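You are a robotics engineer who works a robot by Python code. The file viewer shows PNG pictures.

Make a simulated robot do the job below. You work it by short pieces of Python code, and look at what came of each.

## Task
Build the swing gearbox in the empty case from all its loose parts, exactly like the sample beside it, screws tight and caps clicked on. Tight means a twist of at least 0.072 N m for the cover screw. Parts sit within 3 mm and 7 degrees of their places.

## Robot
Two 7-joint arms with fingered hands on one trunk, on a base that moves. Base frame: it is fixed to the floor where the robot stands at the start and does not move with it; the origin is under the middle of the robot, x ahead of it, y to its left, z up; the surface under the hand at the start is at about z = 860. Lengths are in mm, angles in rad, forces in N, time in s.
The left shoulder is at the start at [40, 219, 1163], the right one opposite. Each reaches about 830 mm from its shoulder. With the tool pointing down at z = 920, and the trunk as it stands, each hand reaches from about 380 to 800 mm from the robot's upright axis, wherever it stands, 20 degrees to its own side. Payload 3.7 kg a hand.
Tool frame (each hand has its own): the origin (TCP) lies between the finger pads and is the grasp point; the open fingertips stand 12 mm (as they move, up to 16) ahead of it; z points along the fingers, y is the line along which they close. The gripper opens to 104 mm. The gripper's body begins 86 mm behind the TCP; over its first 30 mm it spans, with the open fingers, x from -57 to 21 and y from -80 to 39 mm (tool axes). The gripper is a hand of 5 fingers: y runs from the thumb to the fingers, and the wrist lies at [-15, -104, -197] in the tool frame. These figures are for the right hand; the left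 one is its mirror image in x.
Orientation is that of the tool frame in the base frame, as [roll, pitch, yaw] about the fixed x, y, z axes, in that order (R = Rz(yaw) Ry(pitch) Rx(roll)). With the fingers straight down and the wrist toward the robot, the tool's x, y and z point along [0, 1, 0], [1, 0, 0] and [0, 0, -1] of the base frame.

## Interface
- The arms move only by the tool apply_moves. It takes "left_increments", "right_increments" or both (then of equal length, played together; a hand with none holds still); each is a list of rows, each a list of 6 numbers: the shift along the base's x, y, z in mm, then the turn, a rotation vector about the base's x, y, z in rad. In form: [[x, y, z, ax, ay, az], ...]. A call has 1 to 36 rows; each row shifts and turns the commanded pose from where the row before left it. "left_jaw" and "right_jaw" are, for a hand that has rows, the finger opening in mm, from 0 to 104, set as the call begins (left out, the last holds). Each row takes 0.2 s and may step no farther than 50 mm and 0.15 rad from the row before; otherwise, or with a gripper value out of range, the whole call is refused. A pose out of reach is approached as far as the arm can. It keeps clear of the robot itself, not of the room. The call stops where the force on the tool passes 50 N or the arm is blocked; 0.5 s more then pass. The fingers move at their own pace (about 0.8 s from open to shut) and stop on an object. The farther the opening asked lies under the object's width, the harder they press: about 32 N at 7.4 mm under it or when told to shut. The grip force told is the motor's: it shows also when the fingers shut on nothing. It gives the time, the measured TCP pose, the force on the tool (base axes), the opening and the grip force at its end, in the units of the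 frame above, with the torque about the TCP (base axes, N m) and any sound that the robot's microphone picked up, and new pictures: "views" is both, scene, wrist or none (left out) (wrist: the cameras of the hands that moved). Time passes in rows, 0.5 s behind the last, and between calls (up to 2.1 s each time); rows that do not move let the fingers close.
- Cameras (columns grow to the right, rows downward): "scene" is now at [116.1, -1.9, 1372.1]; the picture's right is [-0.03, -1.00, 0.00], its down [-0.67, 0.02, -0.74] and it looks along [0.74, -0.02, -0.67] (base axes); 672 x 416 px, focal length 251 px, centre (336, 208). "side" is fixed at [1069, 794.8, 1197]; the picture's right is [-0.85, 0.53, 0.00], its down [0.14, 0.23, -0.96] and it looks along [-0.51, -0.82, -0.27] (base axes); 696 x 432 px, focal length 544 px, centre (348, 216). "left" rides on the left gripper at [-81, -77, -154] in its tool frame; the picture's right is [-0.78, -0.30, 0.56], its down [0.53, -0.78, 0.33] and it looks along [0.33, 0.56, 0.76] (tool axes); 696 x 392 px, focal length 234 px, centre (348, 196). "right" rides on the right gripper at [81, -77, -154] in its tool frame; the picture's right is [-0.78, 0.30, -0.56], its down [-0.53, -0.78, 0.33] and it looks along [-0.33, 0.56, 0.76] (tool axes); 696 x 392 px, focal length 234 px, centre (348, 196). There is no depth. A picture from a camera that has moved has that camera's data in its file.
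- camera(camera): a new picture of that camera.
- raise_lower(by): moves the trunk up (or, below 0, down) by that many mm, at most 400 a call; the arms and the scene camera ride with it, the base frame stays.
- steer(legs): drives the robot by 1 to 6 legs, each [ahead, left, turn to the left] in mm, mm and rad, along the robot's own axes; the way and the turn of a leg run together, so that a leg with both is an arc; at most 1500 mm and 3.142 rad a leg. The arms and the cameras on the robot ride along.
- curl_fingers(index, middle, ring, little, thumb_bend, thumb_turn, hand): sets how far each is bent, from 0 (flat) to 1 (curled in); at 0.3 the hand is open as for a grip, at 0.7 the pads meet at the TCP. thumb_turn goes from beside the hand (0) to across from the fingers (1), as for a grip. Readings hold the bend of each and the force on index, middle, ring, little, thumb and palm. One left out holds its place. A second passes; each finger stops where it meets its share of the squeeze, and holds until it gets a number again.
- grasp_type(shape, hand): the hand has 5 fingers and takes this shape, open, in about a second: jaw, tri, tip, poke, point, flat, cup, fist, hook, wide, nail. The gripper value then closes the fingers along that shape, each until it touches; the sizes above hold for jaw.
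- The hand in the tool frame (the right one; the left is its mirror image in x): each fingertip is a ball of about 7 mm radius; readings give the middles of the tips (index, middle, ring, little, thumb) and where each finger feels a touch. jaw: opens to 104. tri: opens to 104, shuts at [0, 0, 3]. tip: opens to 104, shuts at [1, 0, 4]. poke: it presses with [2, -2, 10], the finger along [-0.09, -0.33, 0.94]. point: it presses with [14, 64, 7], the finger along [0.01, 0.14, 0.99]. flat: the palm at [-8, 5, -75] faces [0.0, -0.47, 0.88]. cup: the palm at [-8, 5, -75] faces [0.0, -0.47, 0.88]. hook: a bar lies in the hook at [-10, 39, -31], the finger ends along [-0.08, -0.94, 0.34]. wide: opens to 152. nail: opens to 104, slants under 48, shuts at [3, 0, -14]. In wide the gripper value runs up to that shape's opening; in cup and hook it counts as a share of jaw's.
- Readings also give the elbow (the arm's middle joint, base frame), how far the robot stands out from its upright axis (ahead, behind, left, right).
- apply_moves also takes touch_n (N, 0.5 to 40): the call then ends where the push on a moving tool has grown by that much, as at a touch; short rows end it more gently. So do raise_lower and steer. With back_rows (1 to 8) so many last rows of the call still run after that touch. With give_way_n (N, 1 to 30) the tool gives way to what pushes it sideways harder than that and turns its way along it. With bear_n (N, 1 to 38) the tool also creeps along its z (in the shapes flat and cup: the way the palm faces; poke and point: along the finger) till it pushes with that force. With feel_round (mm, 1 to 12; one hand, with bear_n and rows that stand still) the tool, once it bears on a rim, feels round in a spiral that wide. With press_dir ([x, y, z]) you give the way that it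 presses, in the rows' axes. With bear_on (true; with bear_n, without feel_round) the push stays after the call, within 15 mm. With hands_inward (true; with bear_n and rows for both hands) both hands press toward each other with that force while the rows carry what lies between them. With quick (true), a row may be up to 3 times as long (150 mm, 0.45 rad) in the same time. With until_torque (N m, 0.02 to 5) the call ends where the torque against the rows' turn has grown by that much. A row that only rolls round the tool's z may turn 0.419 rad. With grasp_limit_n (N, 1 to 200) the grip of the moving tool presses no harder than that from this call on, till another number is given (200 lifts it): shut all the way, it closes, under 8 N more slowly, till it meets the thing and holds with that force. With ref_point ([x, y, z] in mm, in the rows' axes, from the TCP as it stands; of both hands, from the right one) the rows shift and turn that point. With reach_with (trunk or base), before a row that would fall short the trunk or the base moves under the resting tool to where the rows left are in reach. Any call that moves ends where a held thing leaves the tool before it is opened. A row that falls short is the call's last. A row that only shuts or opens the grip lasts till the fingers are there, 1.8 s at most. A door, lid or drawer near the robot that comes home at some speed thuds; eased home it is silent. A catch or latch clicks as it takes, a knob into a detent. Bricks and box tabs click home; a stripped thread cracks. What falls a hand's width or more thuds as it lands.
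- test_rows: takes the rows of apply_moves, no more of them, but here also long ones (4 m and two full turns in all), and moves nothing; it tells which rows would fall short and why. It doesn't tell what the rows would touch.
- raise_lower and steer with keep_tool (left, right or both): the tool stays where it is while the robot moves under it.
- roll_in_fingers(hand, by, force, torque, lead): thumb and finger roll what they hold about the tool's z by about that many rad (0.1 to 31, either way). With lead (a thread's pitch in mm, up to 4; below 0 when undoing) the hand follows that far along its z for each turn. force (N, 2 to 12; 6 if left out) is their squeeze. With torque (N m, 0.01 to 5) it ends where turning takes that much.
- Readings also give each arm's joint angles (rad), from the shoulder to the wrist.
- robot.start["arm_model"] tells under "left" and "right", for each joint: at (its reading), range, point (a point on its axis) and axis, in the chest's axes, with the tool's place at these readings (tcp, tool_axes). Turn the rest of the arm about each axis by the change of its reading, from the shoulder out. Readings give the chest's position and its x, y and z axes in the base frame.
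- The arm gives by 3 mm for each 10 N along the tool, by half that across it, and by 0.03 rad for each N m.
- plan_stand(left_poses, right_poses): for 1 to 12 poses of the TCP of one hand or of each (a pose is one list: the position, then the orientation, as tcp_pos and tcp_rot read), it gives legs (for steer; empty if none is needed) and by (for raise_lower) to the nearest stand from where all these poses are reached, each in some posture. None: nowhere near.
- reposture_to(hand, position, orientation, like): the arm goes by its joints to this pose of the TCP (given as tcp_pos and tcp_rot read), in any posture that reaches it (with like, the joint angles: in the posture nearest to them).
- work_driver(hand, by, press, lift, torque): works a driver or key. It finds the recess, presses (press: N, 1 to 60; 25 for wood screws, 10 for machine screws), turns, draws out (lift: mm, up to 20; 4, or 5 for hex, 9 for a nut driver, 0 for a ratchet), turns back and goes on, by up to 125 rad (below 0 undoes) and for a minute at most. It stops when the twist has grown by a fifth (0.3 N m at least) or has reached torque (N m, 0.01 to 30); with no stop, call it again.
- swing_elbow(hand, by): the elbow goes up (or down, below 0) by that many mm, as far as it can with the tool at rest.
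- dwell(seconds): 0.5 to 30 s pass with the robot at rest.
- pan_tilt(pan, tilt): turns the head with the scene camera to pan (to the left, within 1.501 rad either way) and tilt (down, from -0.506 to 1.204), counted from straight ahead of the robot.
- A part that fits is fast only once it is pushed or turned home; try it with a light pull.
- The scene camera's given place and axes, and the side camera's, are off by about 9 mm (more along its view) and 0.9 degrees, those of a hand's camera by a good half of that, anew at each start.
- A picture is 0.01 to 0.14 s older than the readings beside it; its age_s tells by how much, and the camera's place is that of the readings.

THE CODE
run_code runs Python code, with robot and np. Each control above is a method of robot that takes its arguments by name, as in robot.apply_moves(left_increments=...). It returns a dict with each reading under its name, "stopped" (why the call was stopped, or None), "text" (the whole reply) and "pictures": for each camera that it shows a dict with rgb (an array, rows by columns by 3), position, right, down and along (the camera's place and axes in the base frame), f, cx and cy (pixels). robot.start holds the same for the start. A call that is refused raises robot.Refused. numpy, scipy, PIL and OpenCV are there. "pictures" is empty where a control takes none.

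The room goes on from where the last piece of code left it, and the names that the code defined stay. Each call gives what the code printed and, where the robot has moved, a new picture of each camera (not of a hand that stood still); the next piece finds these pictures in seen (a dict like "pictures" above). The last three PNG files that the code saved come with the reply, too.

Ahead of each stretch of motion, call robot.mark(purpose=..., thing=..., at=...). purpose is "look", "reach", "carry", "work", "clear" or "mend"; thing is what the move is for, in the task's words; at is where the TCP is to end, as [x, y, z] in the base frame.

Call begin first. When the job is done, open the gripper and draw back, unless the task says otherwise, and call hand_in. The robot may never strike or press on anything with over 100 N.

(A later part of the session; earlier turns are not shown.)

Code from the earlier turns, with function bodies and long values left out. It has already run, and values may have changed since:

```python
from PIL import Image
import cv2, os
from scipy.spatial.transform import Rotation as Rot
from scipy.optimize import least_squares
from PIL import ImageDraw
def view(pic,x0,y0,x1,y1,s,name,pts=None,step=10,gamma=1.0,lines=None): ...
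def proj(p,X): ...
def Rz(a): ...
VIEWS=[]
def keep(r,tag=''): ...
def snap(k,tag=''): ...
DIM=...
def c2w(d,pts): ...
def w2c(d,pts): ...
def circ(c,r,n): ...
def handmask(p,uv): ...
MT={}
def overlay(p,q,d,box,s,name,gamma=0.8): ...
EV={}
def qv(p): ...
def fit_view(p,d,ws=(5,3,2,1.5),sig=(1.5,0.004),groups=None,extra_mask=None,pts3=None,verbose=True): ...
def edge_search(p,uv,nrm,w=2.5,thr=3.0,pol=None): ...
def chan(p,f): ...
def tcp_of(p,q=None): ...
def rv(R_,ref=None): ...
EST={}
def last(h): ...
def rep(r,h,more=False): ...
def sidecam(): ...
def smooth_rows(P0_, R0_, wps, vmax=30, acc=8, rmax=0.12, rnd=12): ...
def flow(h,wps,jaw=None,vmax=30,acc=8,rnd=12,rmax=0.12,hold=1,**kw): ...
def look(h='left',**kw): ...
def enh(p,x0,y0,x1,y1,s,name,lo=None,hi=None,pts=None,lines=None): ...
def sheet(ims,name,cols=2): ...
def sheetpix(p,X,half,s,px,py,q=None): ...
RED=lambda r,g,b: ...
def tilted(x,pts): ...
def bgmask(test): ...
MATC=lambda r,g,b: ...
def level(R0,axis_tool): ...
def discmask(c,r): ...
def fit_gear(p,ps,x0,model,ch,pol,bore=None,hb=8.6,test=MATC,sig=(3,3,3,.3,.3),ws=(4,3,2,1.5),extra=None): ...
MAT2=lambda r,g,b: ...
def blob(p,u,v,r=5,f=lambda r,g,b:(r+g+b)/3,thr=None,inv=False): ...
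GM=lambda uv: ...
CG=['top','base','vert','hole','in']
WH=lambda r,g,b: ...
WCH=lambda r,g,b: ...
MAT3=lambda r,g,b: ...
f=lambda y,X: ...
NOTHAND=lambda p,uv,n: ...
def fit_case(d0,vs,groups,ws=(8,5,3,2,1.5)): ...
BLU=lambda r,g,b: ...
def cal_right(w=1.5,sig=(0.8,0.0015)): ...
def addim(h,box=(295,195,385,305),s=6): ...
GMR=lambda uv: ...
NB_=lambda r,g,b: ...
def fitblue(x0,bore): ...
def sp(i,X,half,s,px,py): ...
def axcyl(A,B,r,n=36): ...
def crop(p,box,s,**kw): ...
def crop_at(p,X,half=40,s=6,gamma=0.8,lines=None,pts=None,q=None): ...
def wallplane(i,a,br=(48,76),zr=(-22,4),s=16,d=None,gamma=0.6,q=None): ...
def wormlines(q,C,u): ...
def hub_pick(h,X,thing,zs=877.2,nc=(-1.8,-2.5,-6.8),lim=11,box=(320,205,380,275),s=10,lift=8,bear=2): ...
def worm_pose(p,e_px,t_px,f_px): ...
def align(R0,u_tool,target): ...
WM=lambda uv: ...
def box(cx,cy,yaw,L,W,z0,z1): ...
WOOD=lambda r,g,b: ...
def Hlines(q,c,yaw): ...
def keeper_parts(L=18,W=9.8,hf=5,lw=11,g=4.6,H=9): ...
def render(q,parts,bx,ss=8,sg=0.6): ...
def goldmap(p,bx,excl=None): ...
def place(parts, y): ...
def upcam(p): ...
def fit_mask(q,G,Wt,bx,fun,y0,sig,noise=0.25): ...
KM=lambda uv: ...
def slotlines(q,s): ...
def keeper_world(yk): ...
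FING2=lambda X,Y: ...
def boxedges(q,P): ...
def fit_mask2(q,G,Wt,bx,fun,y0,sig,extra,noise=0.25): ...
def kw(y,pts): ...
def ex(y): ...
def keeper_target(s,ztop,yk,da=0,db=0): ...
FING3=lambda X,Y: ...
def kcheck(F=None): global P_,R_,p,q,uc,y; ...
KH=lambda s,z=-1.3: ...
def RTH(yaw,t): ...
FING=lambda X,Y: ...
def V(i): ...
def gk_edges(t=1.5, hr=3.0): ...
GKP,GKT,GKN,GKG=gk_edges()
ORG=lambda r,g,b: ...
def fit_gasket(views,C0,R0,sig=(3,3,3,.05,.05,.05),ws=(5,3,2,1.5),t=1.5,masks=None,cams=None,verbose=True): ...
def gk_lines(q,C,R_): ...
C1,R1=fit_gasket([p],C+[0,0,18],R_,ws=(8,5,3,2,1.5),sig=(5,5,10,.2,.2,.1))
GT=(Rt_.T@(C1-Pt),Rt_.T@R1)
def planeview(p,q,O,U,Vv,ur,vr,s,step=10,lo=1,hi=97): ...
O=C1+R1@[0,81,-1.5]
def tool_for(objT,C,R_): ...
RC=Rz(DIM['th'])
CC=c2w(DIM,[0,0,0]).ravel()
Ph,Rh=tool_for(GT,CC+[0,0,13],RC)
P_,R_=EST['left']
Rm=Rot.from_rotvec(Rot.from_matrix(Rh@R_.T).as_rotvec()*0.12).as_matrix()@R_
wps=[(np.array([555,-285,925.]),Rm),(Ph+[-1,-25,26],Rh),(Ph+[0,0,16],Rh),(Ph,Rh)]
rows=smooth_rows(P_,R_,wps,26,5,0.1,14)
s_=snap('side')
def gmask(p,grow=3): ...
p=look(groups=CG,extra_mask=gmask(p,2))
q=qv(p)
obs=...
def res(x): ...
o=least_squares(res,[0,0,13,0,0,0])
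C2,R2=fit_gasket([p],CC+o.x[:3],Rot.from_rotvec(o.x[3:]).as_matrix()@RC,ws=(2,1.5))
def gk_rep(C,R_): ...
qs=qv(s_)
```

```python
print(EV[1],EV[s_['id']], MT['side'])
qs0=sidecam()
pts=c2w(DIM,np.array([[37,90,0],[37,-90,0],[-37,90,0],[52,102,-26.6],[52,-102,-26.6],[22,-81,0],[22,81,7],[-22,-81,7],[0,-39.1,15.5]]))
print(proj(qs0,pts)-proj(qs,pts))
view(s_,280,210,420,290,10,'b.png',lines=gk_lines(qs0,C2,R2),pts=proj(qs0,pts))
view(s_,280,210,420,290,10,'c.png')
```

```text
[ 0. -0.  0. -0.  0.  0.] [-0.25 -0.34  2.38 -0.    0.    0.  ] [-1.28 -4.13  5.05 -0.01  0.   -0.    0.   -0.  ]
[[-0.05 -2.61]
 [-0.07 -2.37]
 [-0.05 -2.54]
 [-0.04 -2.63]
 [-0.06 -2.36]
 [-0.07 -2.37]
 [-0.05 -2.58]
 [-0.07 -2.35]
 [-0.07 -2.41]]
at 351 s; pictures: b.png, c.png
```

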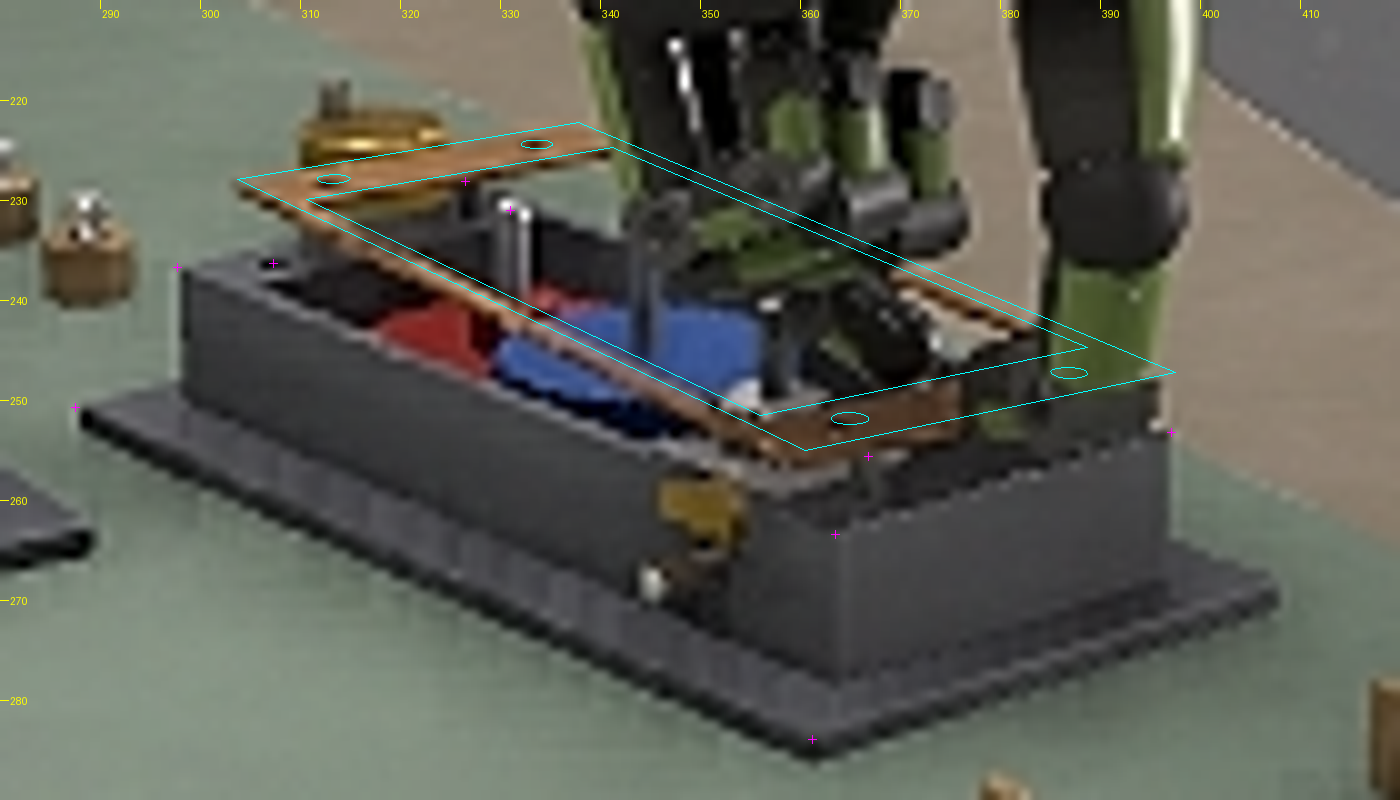

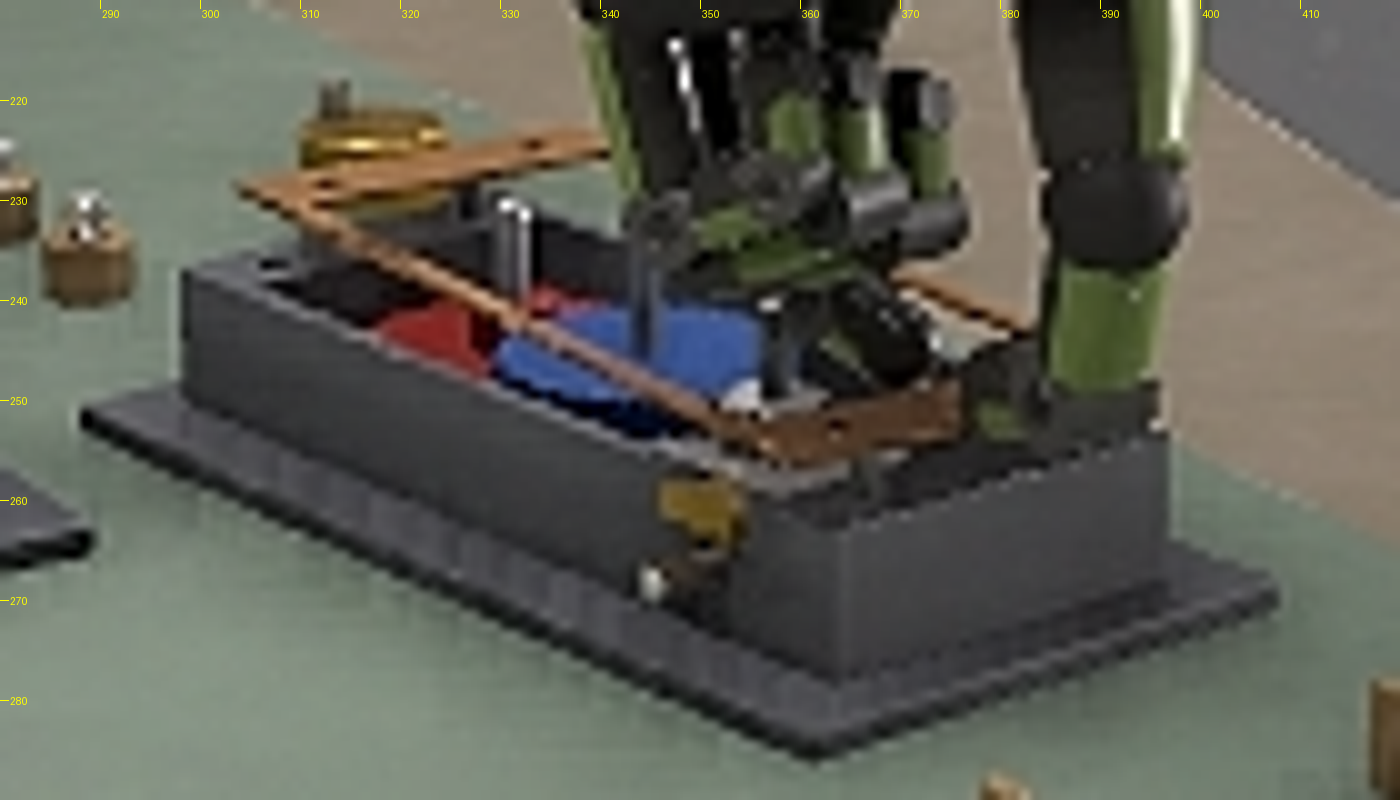

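```python
EV[s_['id']]=np.zeros(6)
def fit_gasket2(views,C0,R0,sig=(3,3,3,.05,.05,.05),ws=(3,2,1.5),t=1.5,verbose=True,wts=None,f=ORG):
    nv=len(views); x=np.zeros(6+nv); qs=[sidecam() if p['cam']=='side' else qv(p) for p in views]; ims=[chan(p,f) for p in views]
    def place_(x): return C0+x[:3],Rot.from_rotvec(x[3:6]).as_matrix()@R0
    for w in ws:
        M=[]; C,R_=place_(x)
        for k,(p,q,im) in enumerate(zip(views,qs,ims)):
            cam=(q['position']-C)@R_; face=((cam-GKP)*GKN).sum(1)>0
            L=GKP-np.outer(face,[0,0,t*0.6]); W=L@R_.T+C; uv=proj(q,W); tg=proj(q,W+0.2*GKT@R_.T)-uv; tg/=np.linalg.norm(tg,axis=1)[:,None]
            n=np.c_[-tg[:,1],tg[:,0]]; o=proj(q,W+0.2*GKN@R_.T)-uv; n*=np.sign((n*o).sum(1))[:,None]
            off,ok,st=edge_search(im,uv,n,w,thr=8,pol=np.full(len(uv),-1))
            if p['cam'] in('left','right'): ok&=~handmask(p,uv)
            else: ok&=GKG!='h'
            # drop edges that border on red or gold things
            rgb=np.asarray(p['rgb'],float); uo=uv+3*n; c=rgb[np.clip(uo[:,1].astype(int),0,rgb.shape[0]-1),np.clip(uo[:,0].astype(int),0,rgb.shape[1]-1)]
            ok&=~((c[:,0]-c[:,2]>35)&(GKG!='h'))
            M.append((L[ok],(uv+off[:,None]*n)[ok],n[ok]))
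        def res(x):
            C,R_=place_(x); R2=[x[:6]/np.array(sig),x[6:]/0.5]
            for k,(q,(L,uv,n)) in enumerate(zip(qs,M)):
                r=(((proj(q,L@R_.T+C)-uv)*n).sum(1)+x[6+k])/0.4; R2.append(np.sign(r)*np.sqrt(2*np.log1p(r**2/2/(w/1.5)**2))*(w/1.5)*(1 if wts is None else wts[k]))
            return np.concatenate(R2)
        o=least_squares(res,x,x_scale=[1,1,1,.005,.005,.005]+[.2]*nv); x=o.x
    C,R_=place_(x)
    if verbose: print('gasket n',[len(m[0]) for m in M],'med',(np.median(np.abs(o.fun))*.4).round(2),'bias',x[6:]); gk_rep(C,R_)
    return C,R_
fit_gasket2([p],C2,R2)
C3,R3=fit_gasket2([p,s_],C2+[1,-1,-1.5],R2)
ims=[crop(p,(280,70,420,270),5,lines=gk_lines(q,C3,R3)),crop(s_,(295,210,400,270),8,lines=gk_lines(qs0,C3,R3))]; sheet(ims,'a.png',2)
```

```text
gasket n [175] med 0.14 bias [0.2]
 hole [22, 81] off [ 1.56 -3.52 10.68]
 hole [-22, -81] off [-15.08   1.95   9.94]
 rel rot [-0.04 -0.94 -5.98]
gasket n [175, 153] med 0.19 bias [0.22 0.4 ]
 hole [22, 81] off [ 1.85 -4.27  9.31]
 hole [-22, -81] off [-14.97   1.27   9.51]
 rel rot [-0.34 -0.82 -6.05]
at 351 s; pictures: a.png
```

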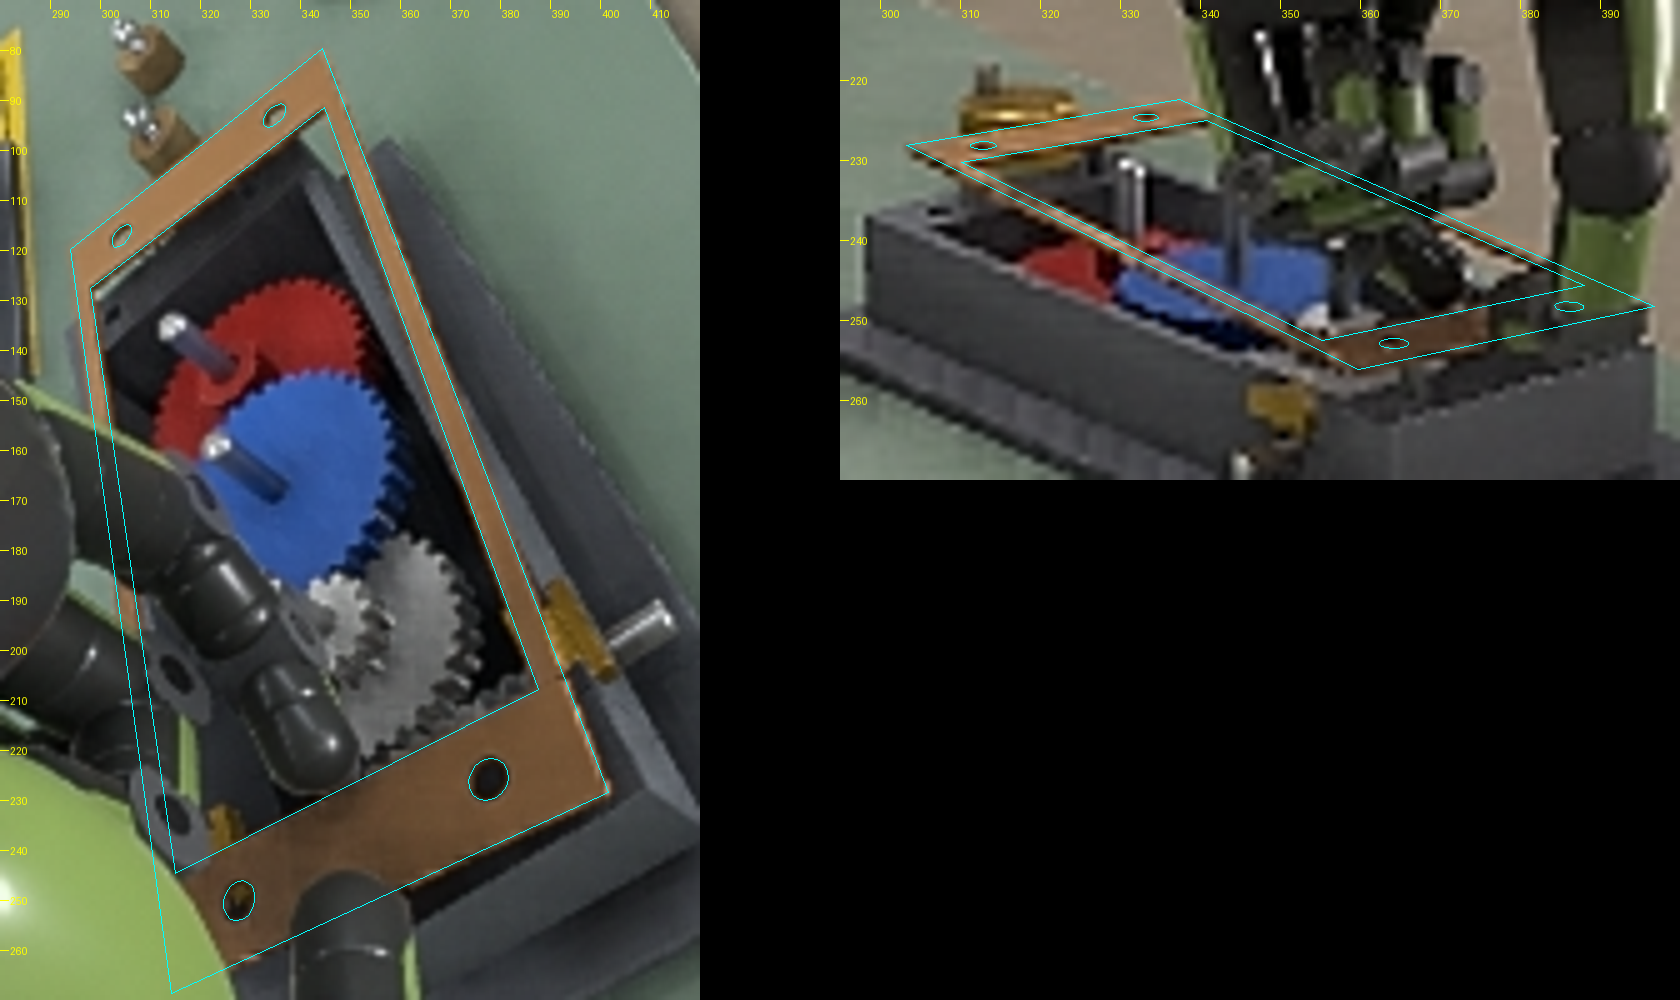

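```python
def move_obj(h,C,R_,Cn,Rn,**kw):
    P_,Rt=EST[h]; D=Rn@R_.T; Pn=Cn+D@(P_-C); print('d',Pn-P_,np.degrees(Rot.from_matrix(D).as_rotvec()))
    return Pn,D@Rt
Pn,Rn=move_obj('left',C3,R3,CC+[0,0,1.5+9],RC)
robot.mark(purpose='carry',thing='gasket',at=Pn.round().tolist())
r=flow('left',[(Pn,Rn)],vmax=5,acc=2,rmax=0.03,rnd=1,tag='gasket aligned')
def gk_look(C,R_):
    global p,s_,q
    p=last('left'); p=look(groups=CG,extra_mask=gmask(p,2)); q=qv(p); s_=snap('side')
    C,R_=fit_gasket([p],C,R_,ws=(5,3,2),verbose=False); C,R_=fit_gasket2([p,s_],C,R_)
    pins=[proj(q,c2w(DIM,np.vstack([circ([22*s,81*s,7],2.5,16)[0]]*2)[:17])) for s in(1,-1)]
    ims=[crop(p,(270,70,420,280),4.5,lines=gk_lines(q,C,R_)),crop(s_,(295,215,400,275),8)]
    sheet(ims,'a.png',2)
    sheet([crop_at(p,c2w(DIM,[22*s,81*s,7]),14,22,lines=l) for l in (pins,None) for s in(1,-1)],'b.png',2)
    return C,R_
C4,R4=gk_look(CC+[0,0,10.5],RC)
```

```text
d [-2.3   2.06 -0.04] [0.22 0.86 6.05]
rows 7
left t 353.2 stop None tcp [591.4 107.6 904.2] rot [ -2.22  -0.5  -77.14] F [0.1, -0.2, -1.0] M [0.02, -0.01, 0.02] gap 11.3 grip 6.3 ff [7.2, 0.0, 0.0, 0.0, 7.2, 0.1] tips [-3.0, 12.8, -13.6] [-2.8, -15.7, -15.6]
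  extra {'left_touch': [[1.3, 8.3, -7.1], None, None, None, [-0.2, -10.1, -6.9]]}
   est [592.37 107.59 904.94] [ -2.3   -0.48 -77.03] cmd [593.3  107.39 904.99]
view 204 left n 126 med 0.23 e [ 0.21 -0.92 -0.96] [-1.11 -0.65 -0.97]
fix left [592.35 106.68 904.78] [ -2.31  -0.62 -77.02]
gasket n [141, 184] med 0.23 bias [0.31 0.43]
 hole [22, 81] off [-1.66  2.01  9.53]
 hole [-22, -81] off [18.55 -2.13  6.49]
 rel rot [1.1  0.21 7.05]
at 353 s; pictures: scene, left, side, a.png, b.png
```

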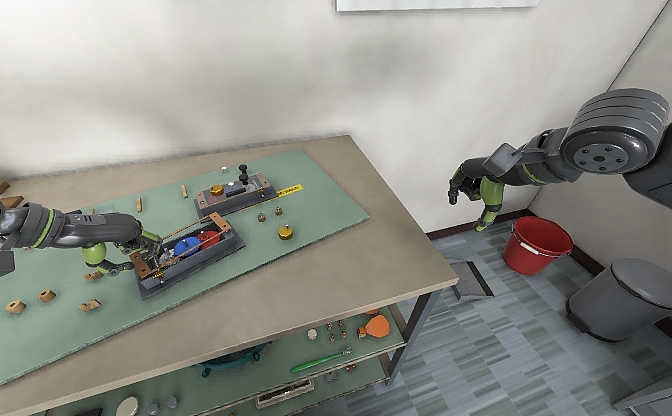

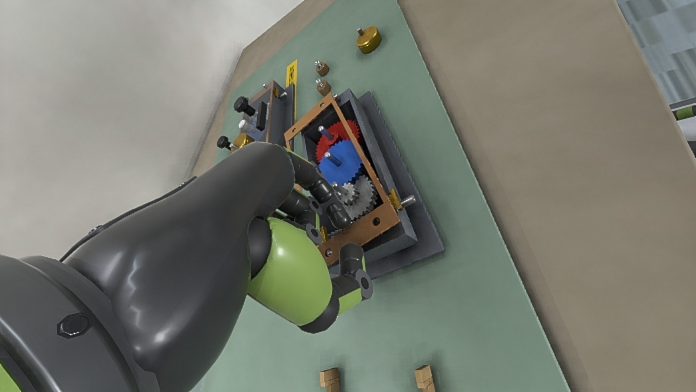

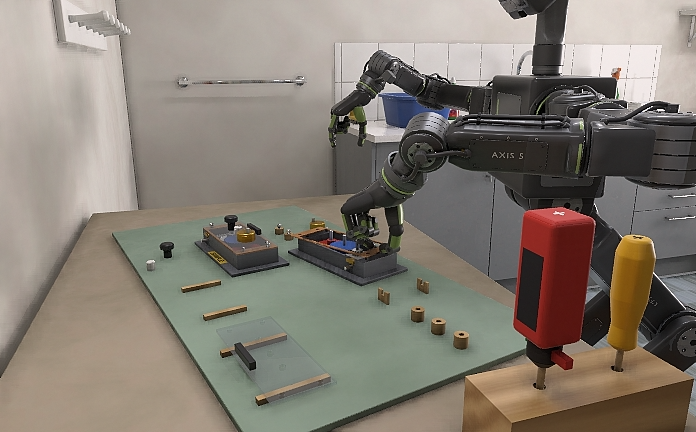

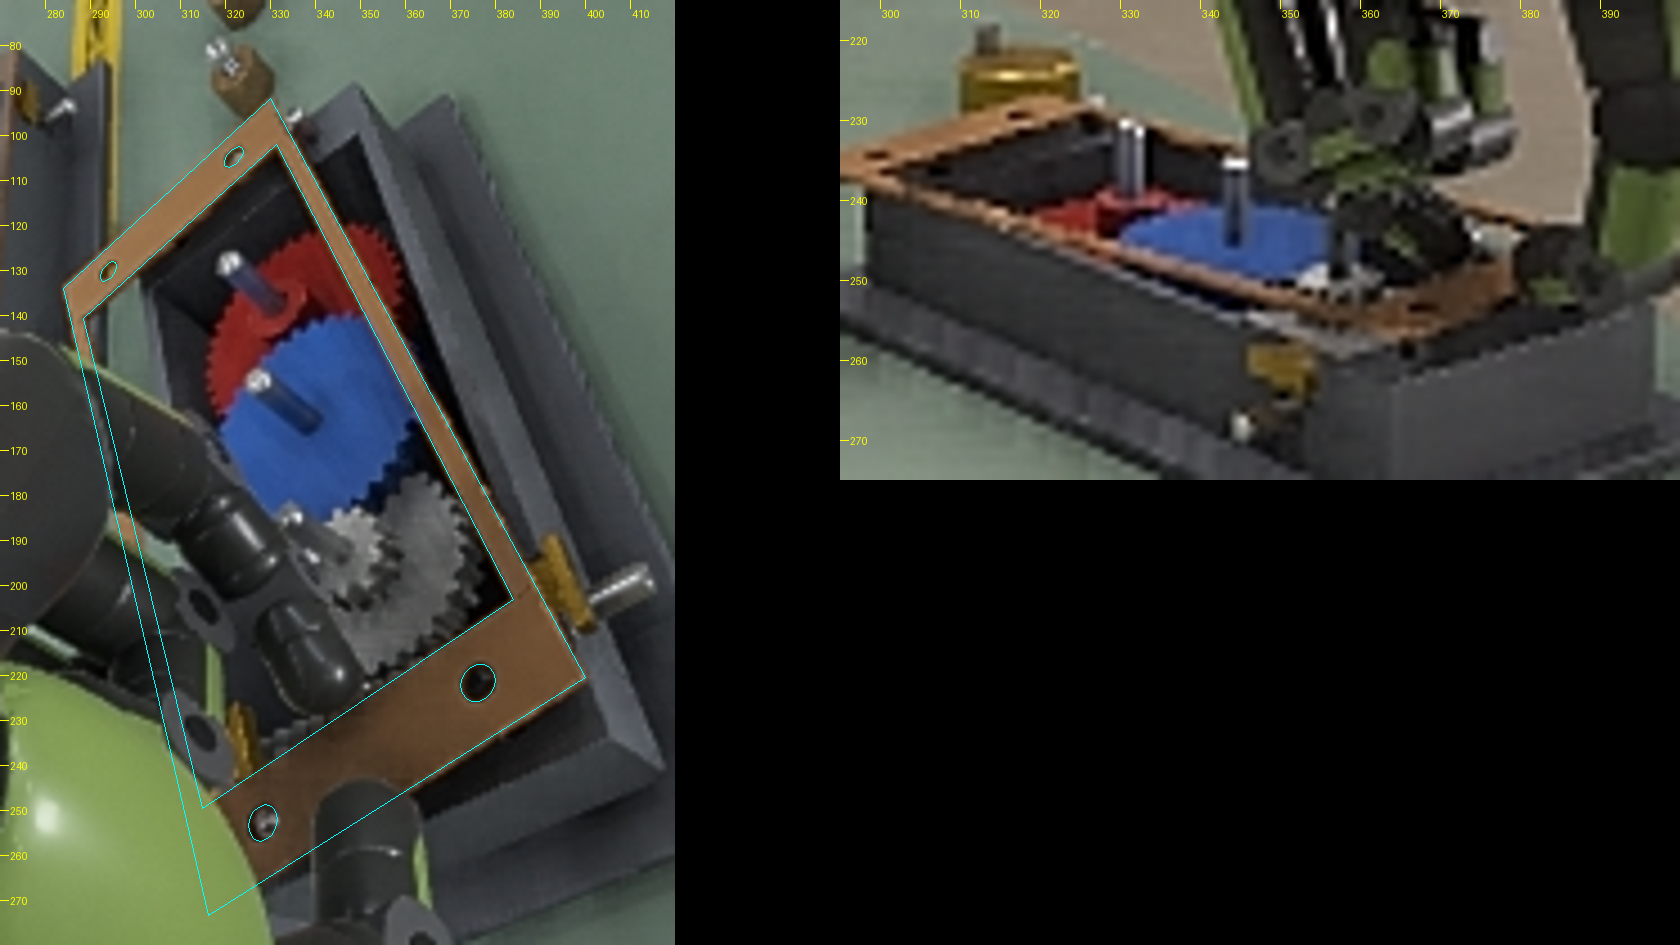

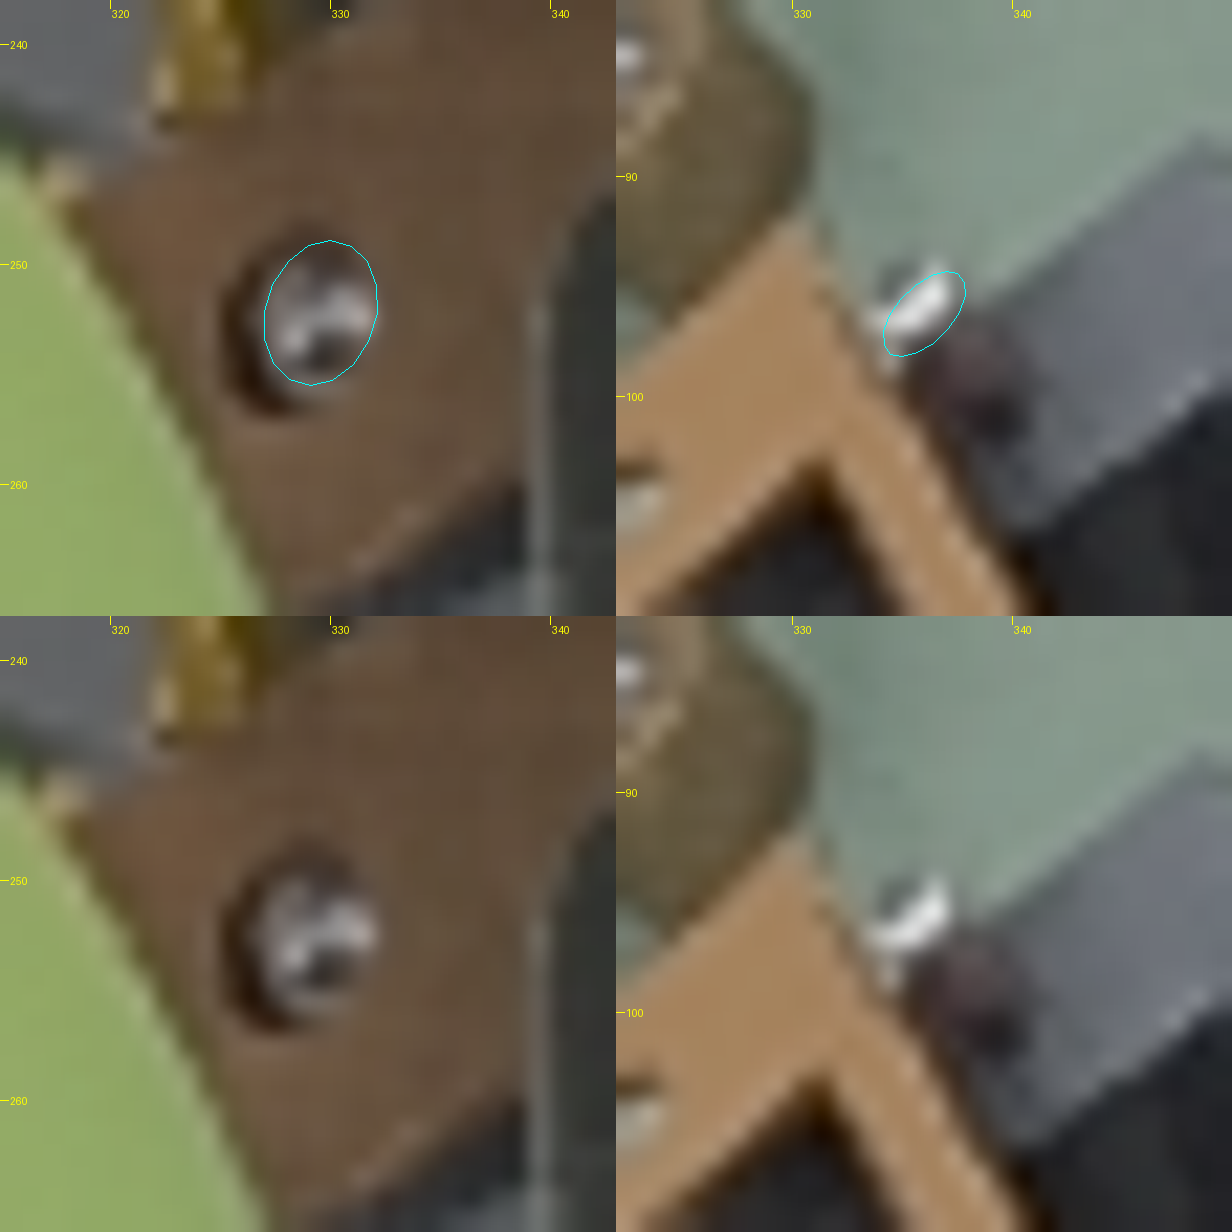

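```python
def inhand(p,C,R_):
    Pt,Rt_=tcp_of(p); T=(Rt_.T@(C-Pt),Rt_.T@R_); print('in hand tab',(T[0]+T[1]@[0,81,0]).round(2),'rot',np.degrees(Rot.from_matrix(T[1]@np.diag([1,-1,-1.]).T).as_rotvec())); return T
inhand(VIEWS[200],C1,R1) if VIEWS[200]['cam']=='left' else print([ (v['id'],v['cam'],v['tag']) for v in VIEWS[197:]])
inhand(VIEWS[202],C3,R3); inhand(VIEWS[204],C4,R4)
pp=snap('left'); C5,R5=gk_look(C4,R4); inhand(p,C5,R5)
```

```text
in hand tab [-4.22 -1.63 -9.92] rot [ 2.    0.64 -1.31]
in hand tab [-3.69 -0.45 -6.43] rot [1.75 1.41 4.95]
in hand tab [-4.15 -0.31 -7.22] rot [ 2.86  1.18 -2.14]
view 206 left n 125 med 0.21 e [ 0.19 -0.88 -0.85] [-1.06 -0.4  -0.89]
fix left [592.3  106.73 904.86] [ -2.31  -0.6  -77.02]
gasket n [140, 184] med 0.23 bias [0.31 0.44]
 hole [22, 81] off [-1.69  1.98  9.48]
 hole [-22, -81] off [18.55 -2.17  6.54]
 rel rot [1.08 0.25 7.06]
in hand tab [-4.15 -0.22 -7.1 ] rot [ 2.83  1.16 -2.15]
at 353 s; pictures: a.png, b.png
```

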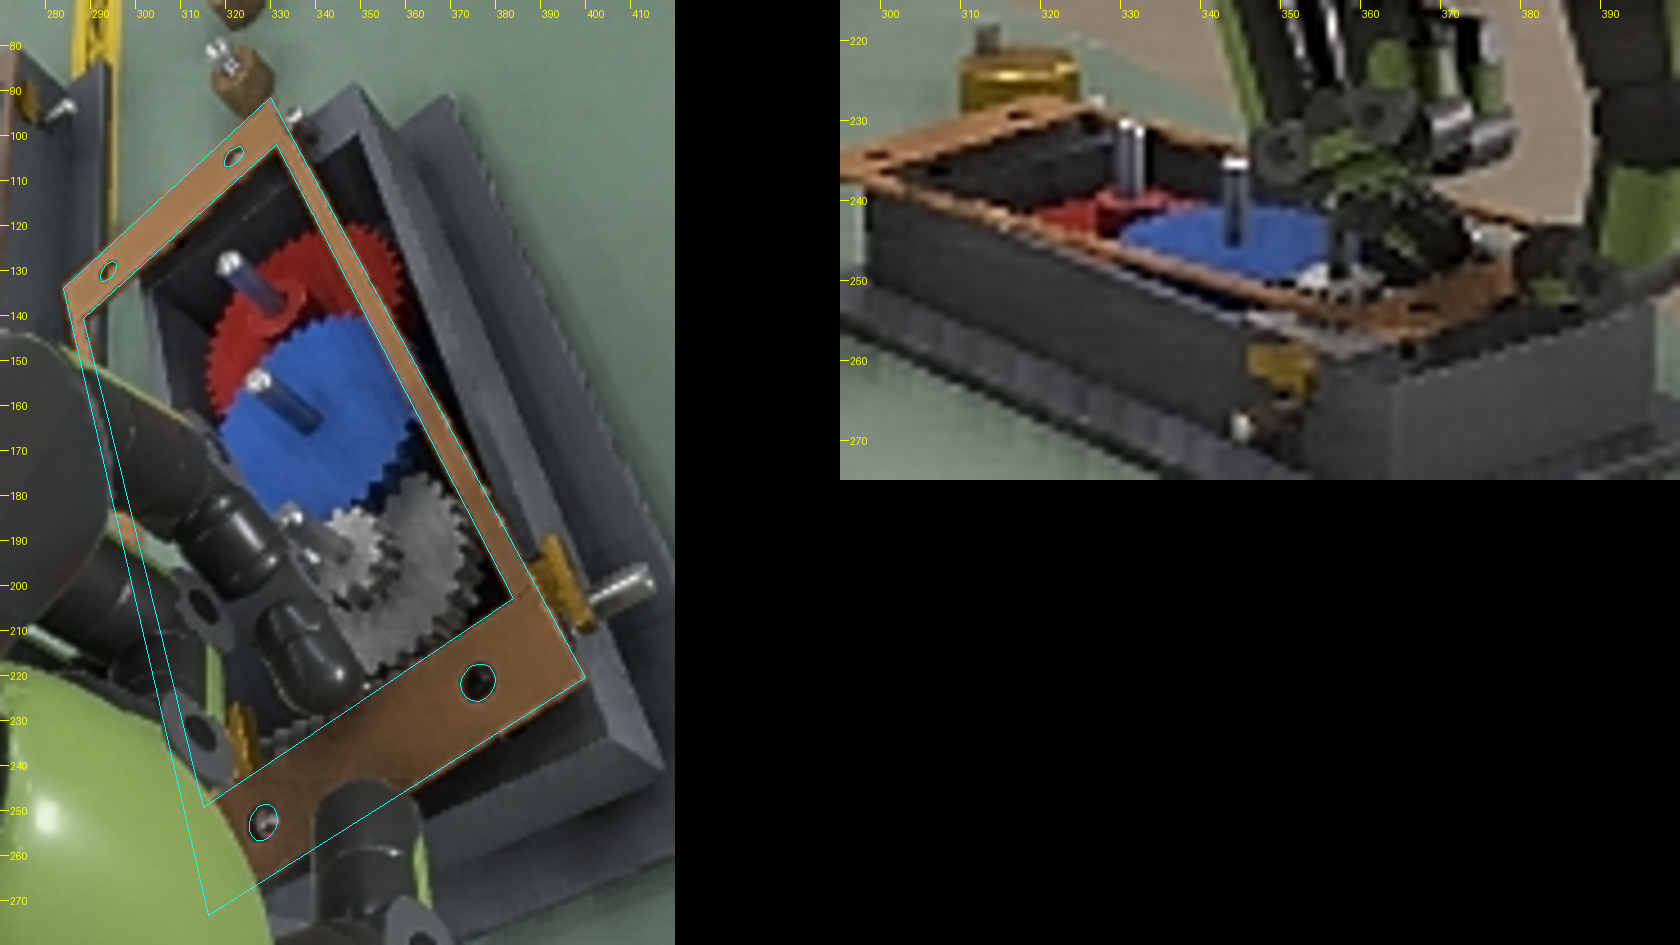

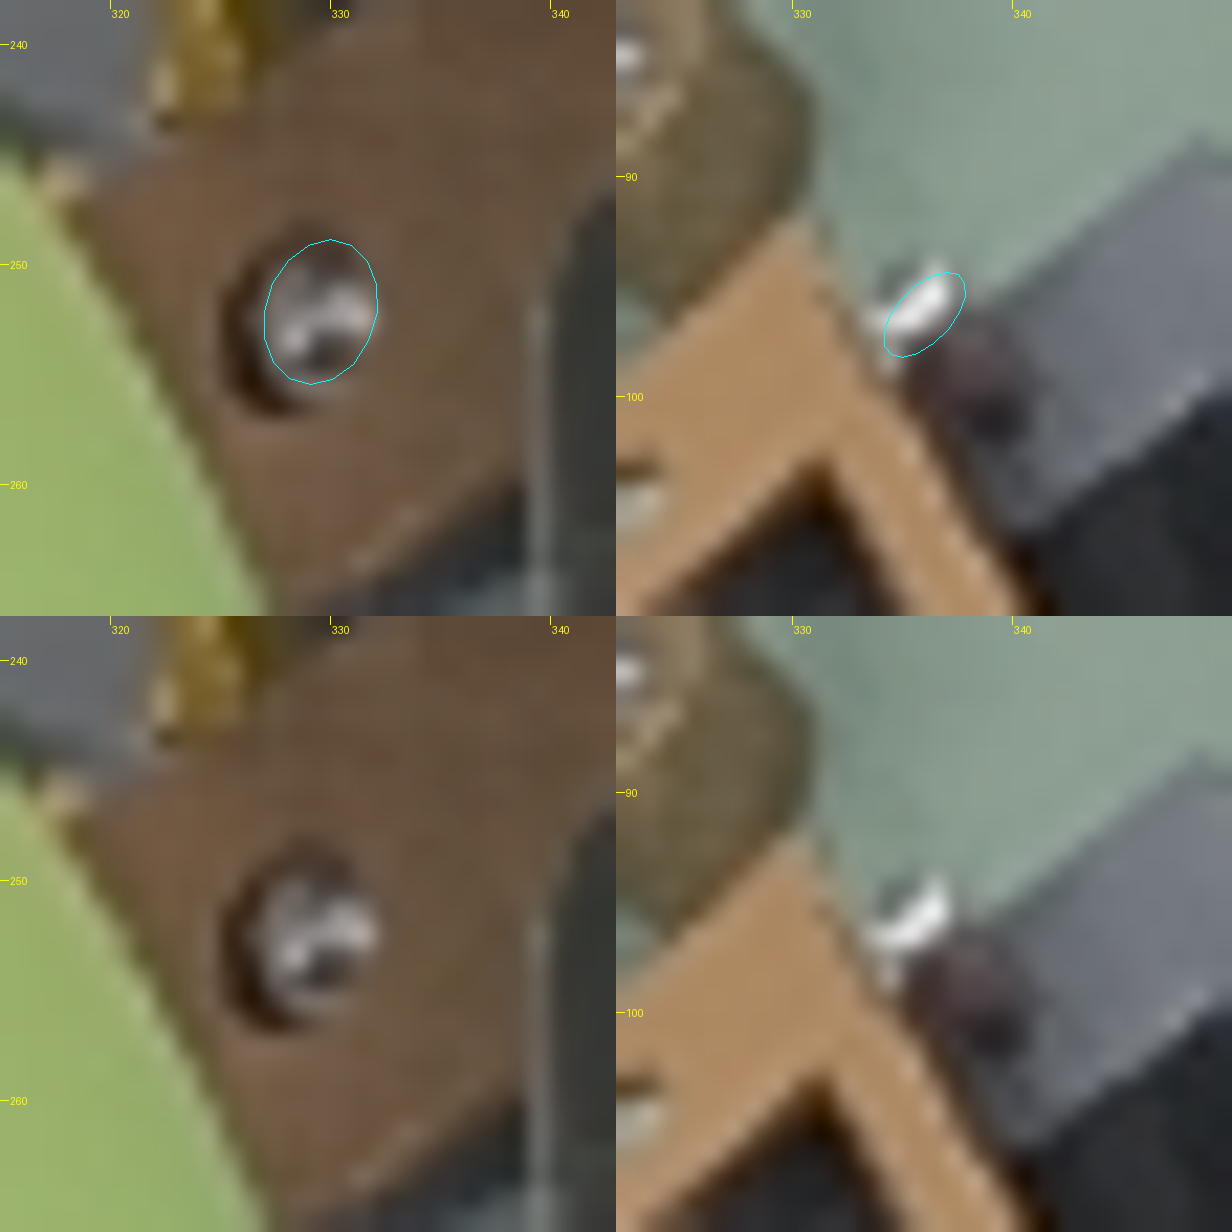

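```python
r=robot.dwell(seconds=1.0); keep(r); rep(r,'left')
pp=snap('left'); C5,R5=gk_look(C5,R5); inhand(p,C5,R5)
```

```text
left t 354.2 stop None tcp [591.5 107.6 904.2] rot [ -2.22  -0.5  -77.14] F [0.3, 0.5, 0.1] M [0.01, -0.01, 0.01] gap 11.3 grip 6.6 ff [7.2, 0.1, 0.1, 0.0, 7.2, 0.0] tips [-3.0, 12.8, -13.6] [-2.8, -15.7, -15.6]
  extra {'left_mean force': [-0.19, 0.15, -0.01], 'left_touch': [[1.3, 7.7, -7.3], None, None, None, [0.6, -9.7, -7.2]], 'right_mean force': [-0.27, 0.16, -0.34]}
view 208 left n 124 med 0.23 e [ 0.13 -0.95 -0.74] [-0.99 -0.35  0.11]
fix left [592.31 106.73 904.99] [ -2.29  -0.61 -76.99]
gasket n [142, 184] med 0.21 bias [0.29 0.46]
 hole [22, 81] off [-1.59  1.94  9.54]
 hole [-22, -81] off [18.69 -2.22  6.58]
 rel rot [1.13 0.44 7.08]
in hand tab [-4.05 -0.16 -7.11] rot [ 2.88  0.95 -2.13]
at 354 s; pictures: scene, side, a.png, b.png
```

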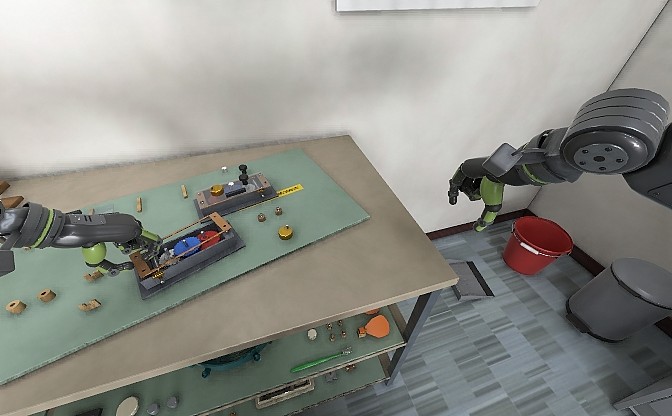

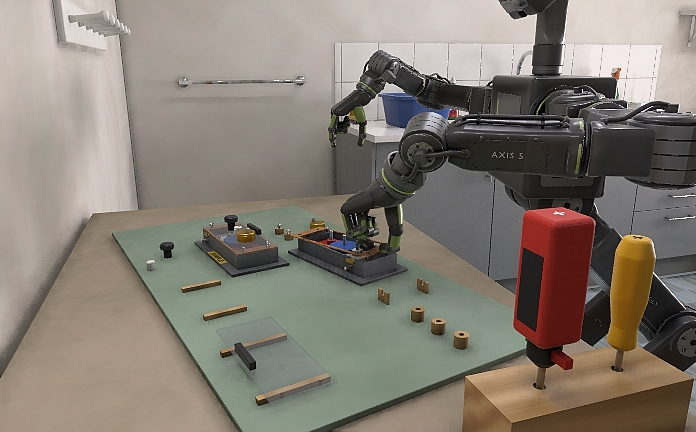

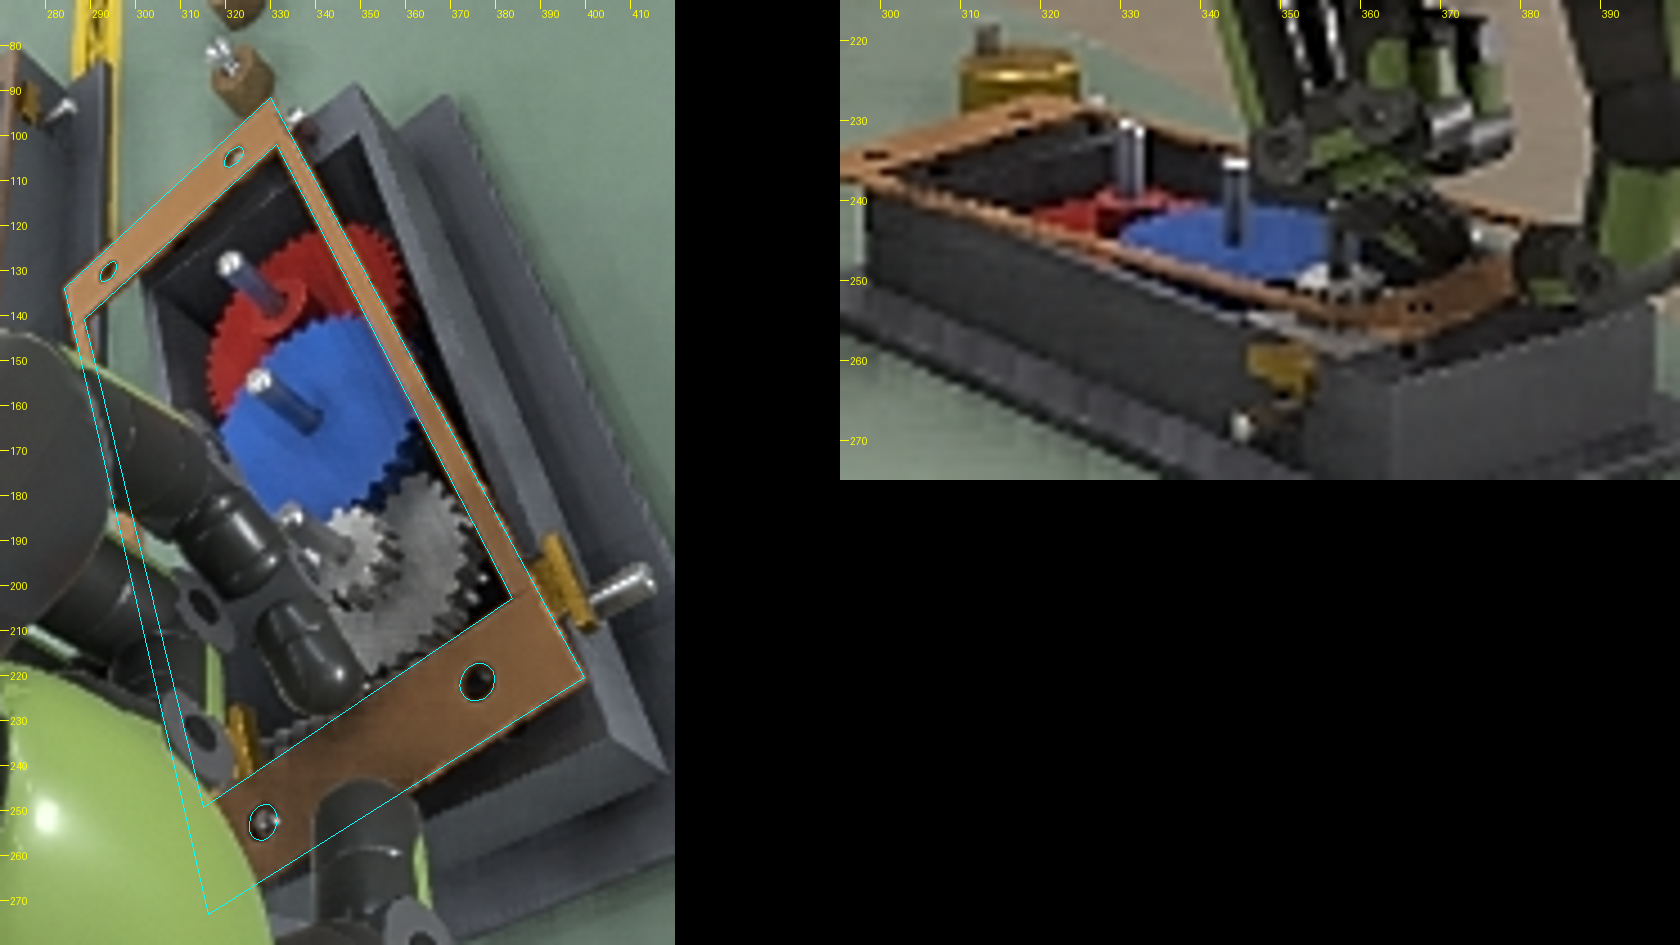

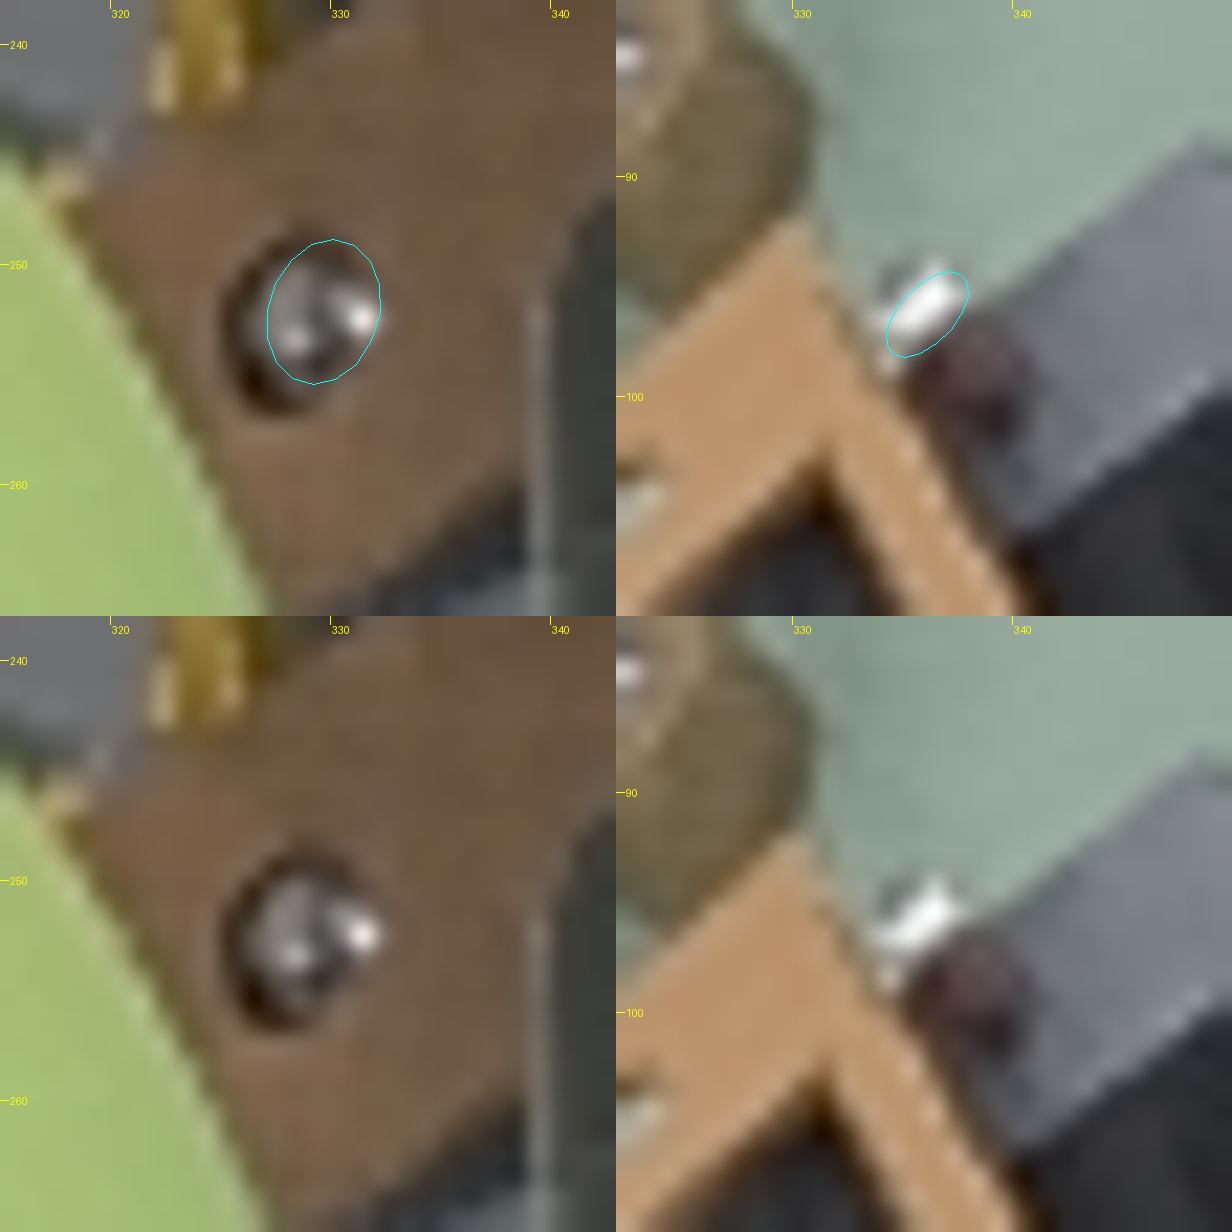

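```python
Pn,Rn=move_obj('left',C5,R5,CC+[0,0,1.5+9.8],RC)
P_,R_=EST['left']; Dm=RC@Rz(np.radians(6.5)); Pm,Rm=move_obj('left',C5,R5,(C5+R5@[0,81,0]+[0,0,0.3])-Dm@[0,81,0],Dm)
robot.mark(purpose='carry',thing='gasket',at=Pn.round().tolist())
r=flow('left',[(Pm,Rm),(Pn,Rn)],vmax=5,acc=1.5,rmax=0.02,rnd=1,tag='gasket aligned')
C6,R6=gk_look(CC+[0,0,11.3],RC); inhand(p,C6,R6)
```

```text
d [1.38 0.37 0.15] [-1.05 -0.59 -7.08]
d [ 0.09 -0.17  0.34] [-1.02 -0.65 -0.58]
rows 11
left t 356.4 stop stopped in row 9 (left hand): the held thing left the tool; the commanded pose is now the measured one tcp [591.2 108.1 904.1] rot [ -2.99  -1.59 -82.85] F [-0.3, 0.3, 0.3] M [-0.01, 0.0, 0.02] gap 0.2 grip 0.7 ff [0.0, 0.1, 0.1, 0.0, 0.1, 0.1] tips [-3.7, 4.4, -12.6] [-2.2, -8.1, -15.0]
  extra {'stopped in row 9 (left hand)': 'the held thing left the tool; the commanded pose is now the measured one'}
   est [590.82 107.28 904.36] [ -2.98  -1.57 -82.89] cmd [593.69 107.11 905.14]
view 210 left n 127 med 0.2 e [1.12 0.63 0.3 ] [-1.17 -1.93  3.45]
fix left [592.09 107.2  905.15] [ -2.94  -1.69 -82.74]
gasket n [64, 148] med 0.28 bias [0.05 0.47]
 hole [22, 81] off [ 2.14 -1.22  9.7 ]
 hole [-22, -81] off [15.88 -4.13  1.55]
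 rel rot [ 2.18 -2.97  4.74]
in hand tab [-0.23  3.01 -5.72] rot [ 5.09  4.1  -5.48]
at 357 s; pictures: scene, left, side, a.png, b.png
```

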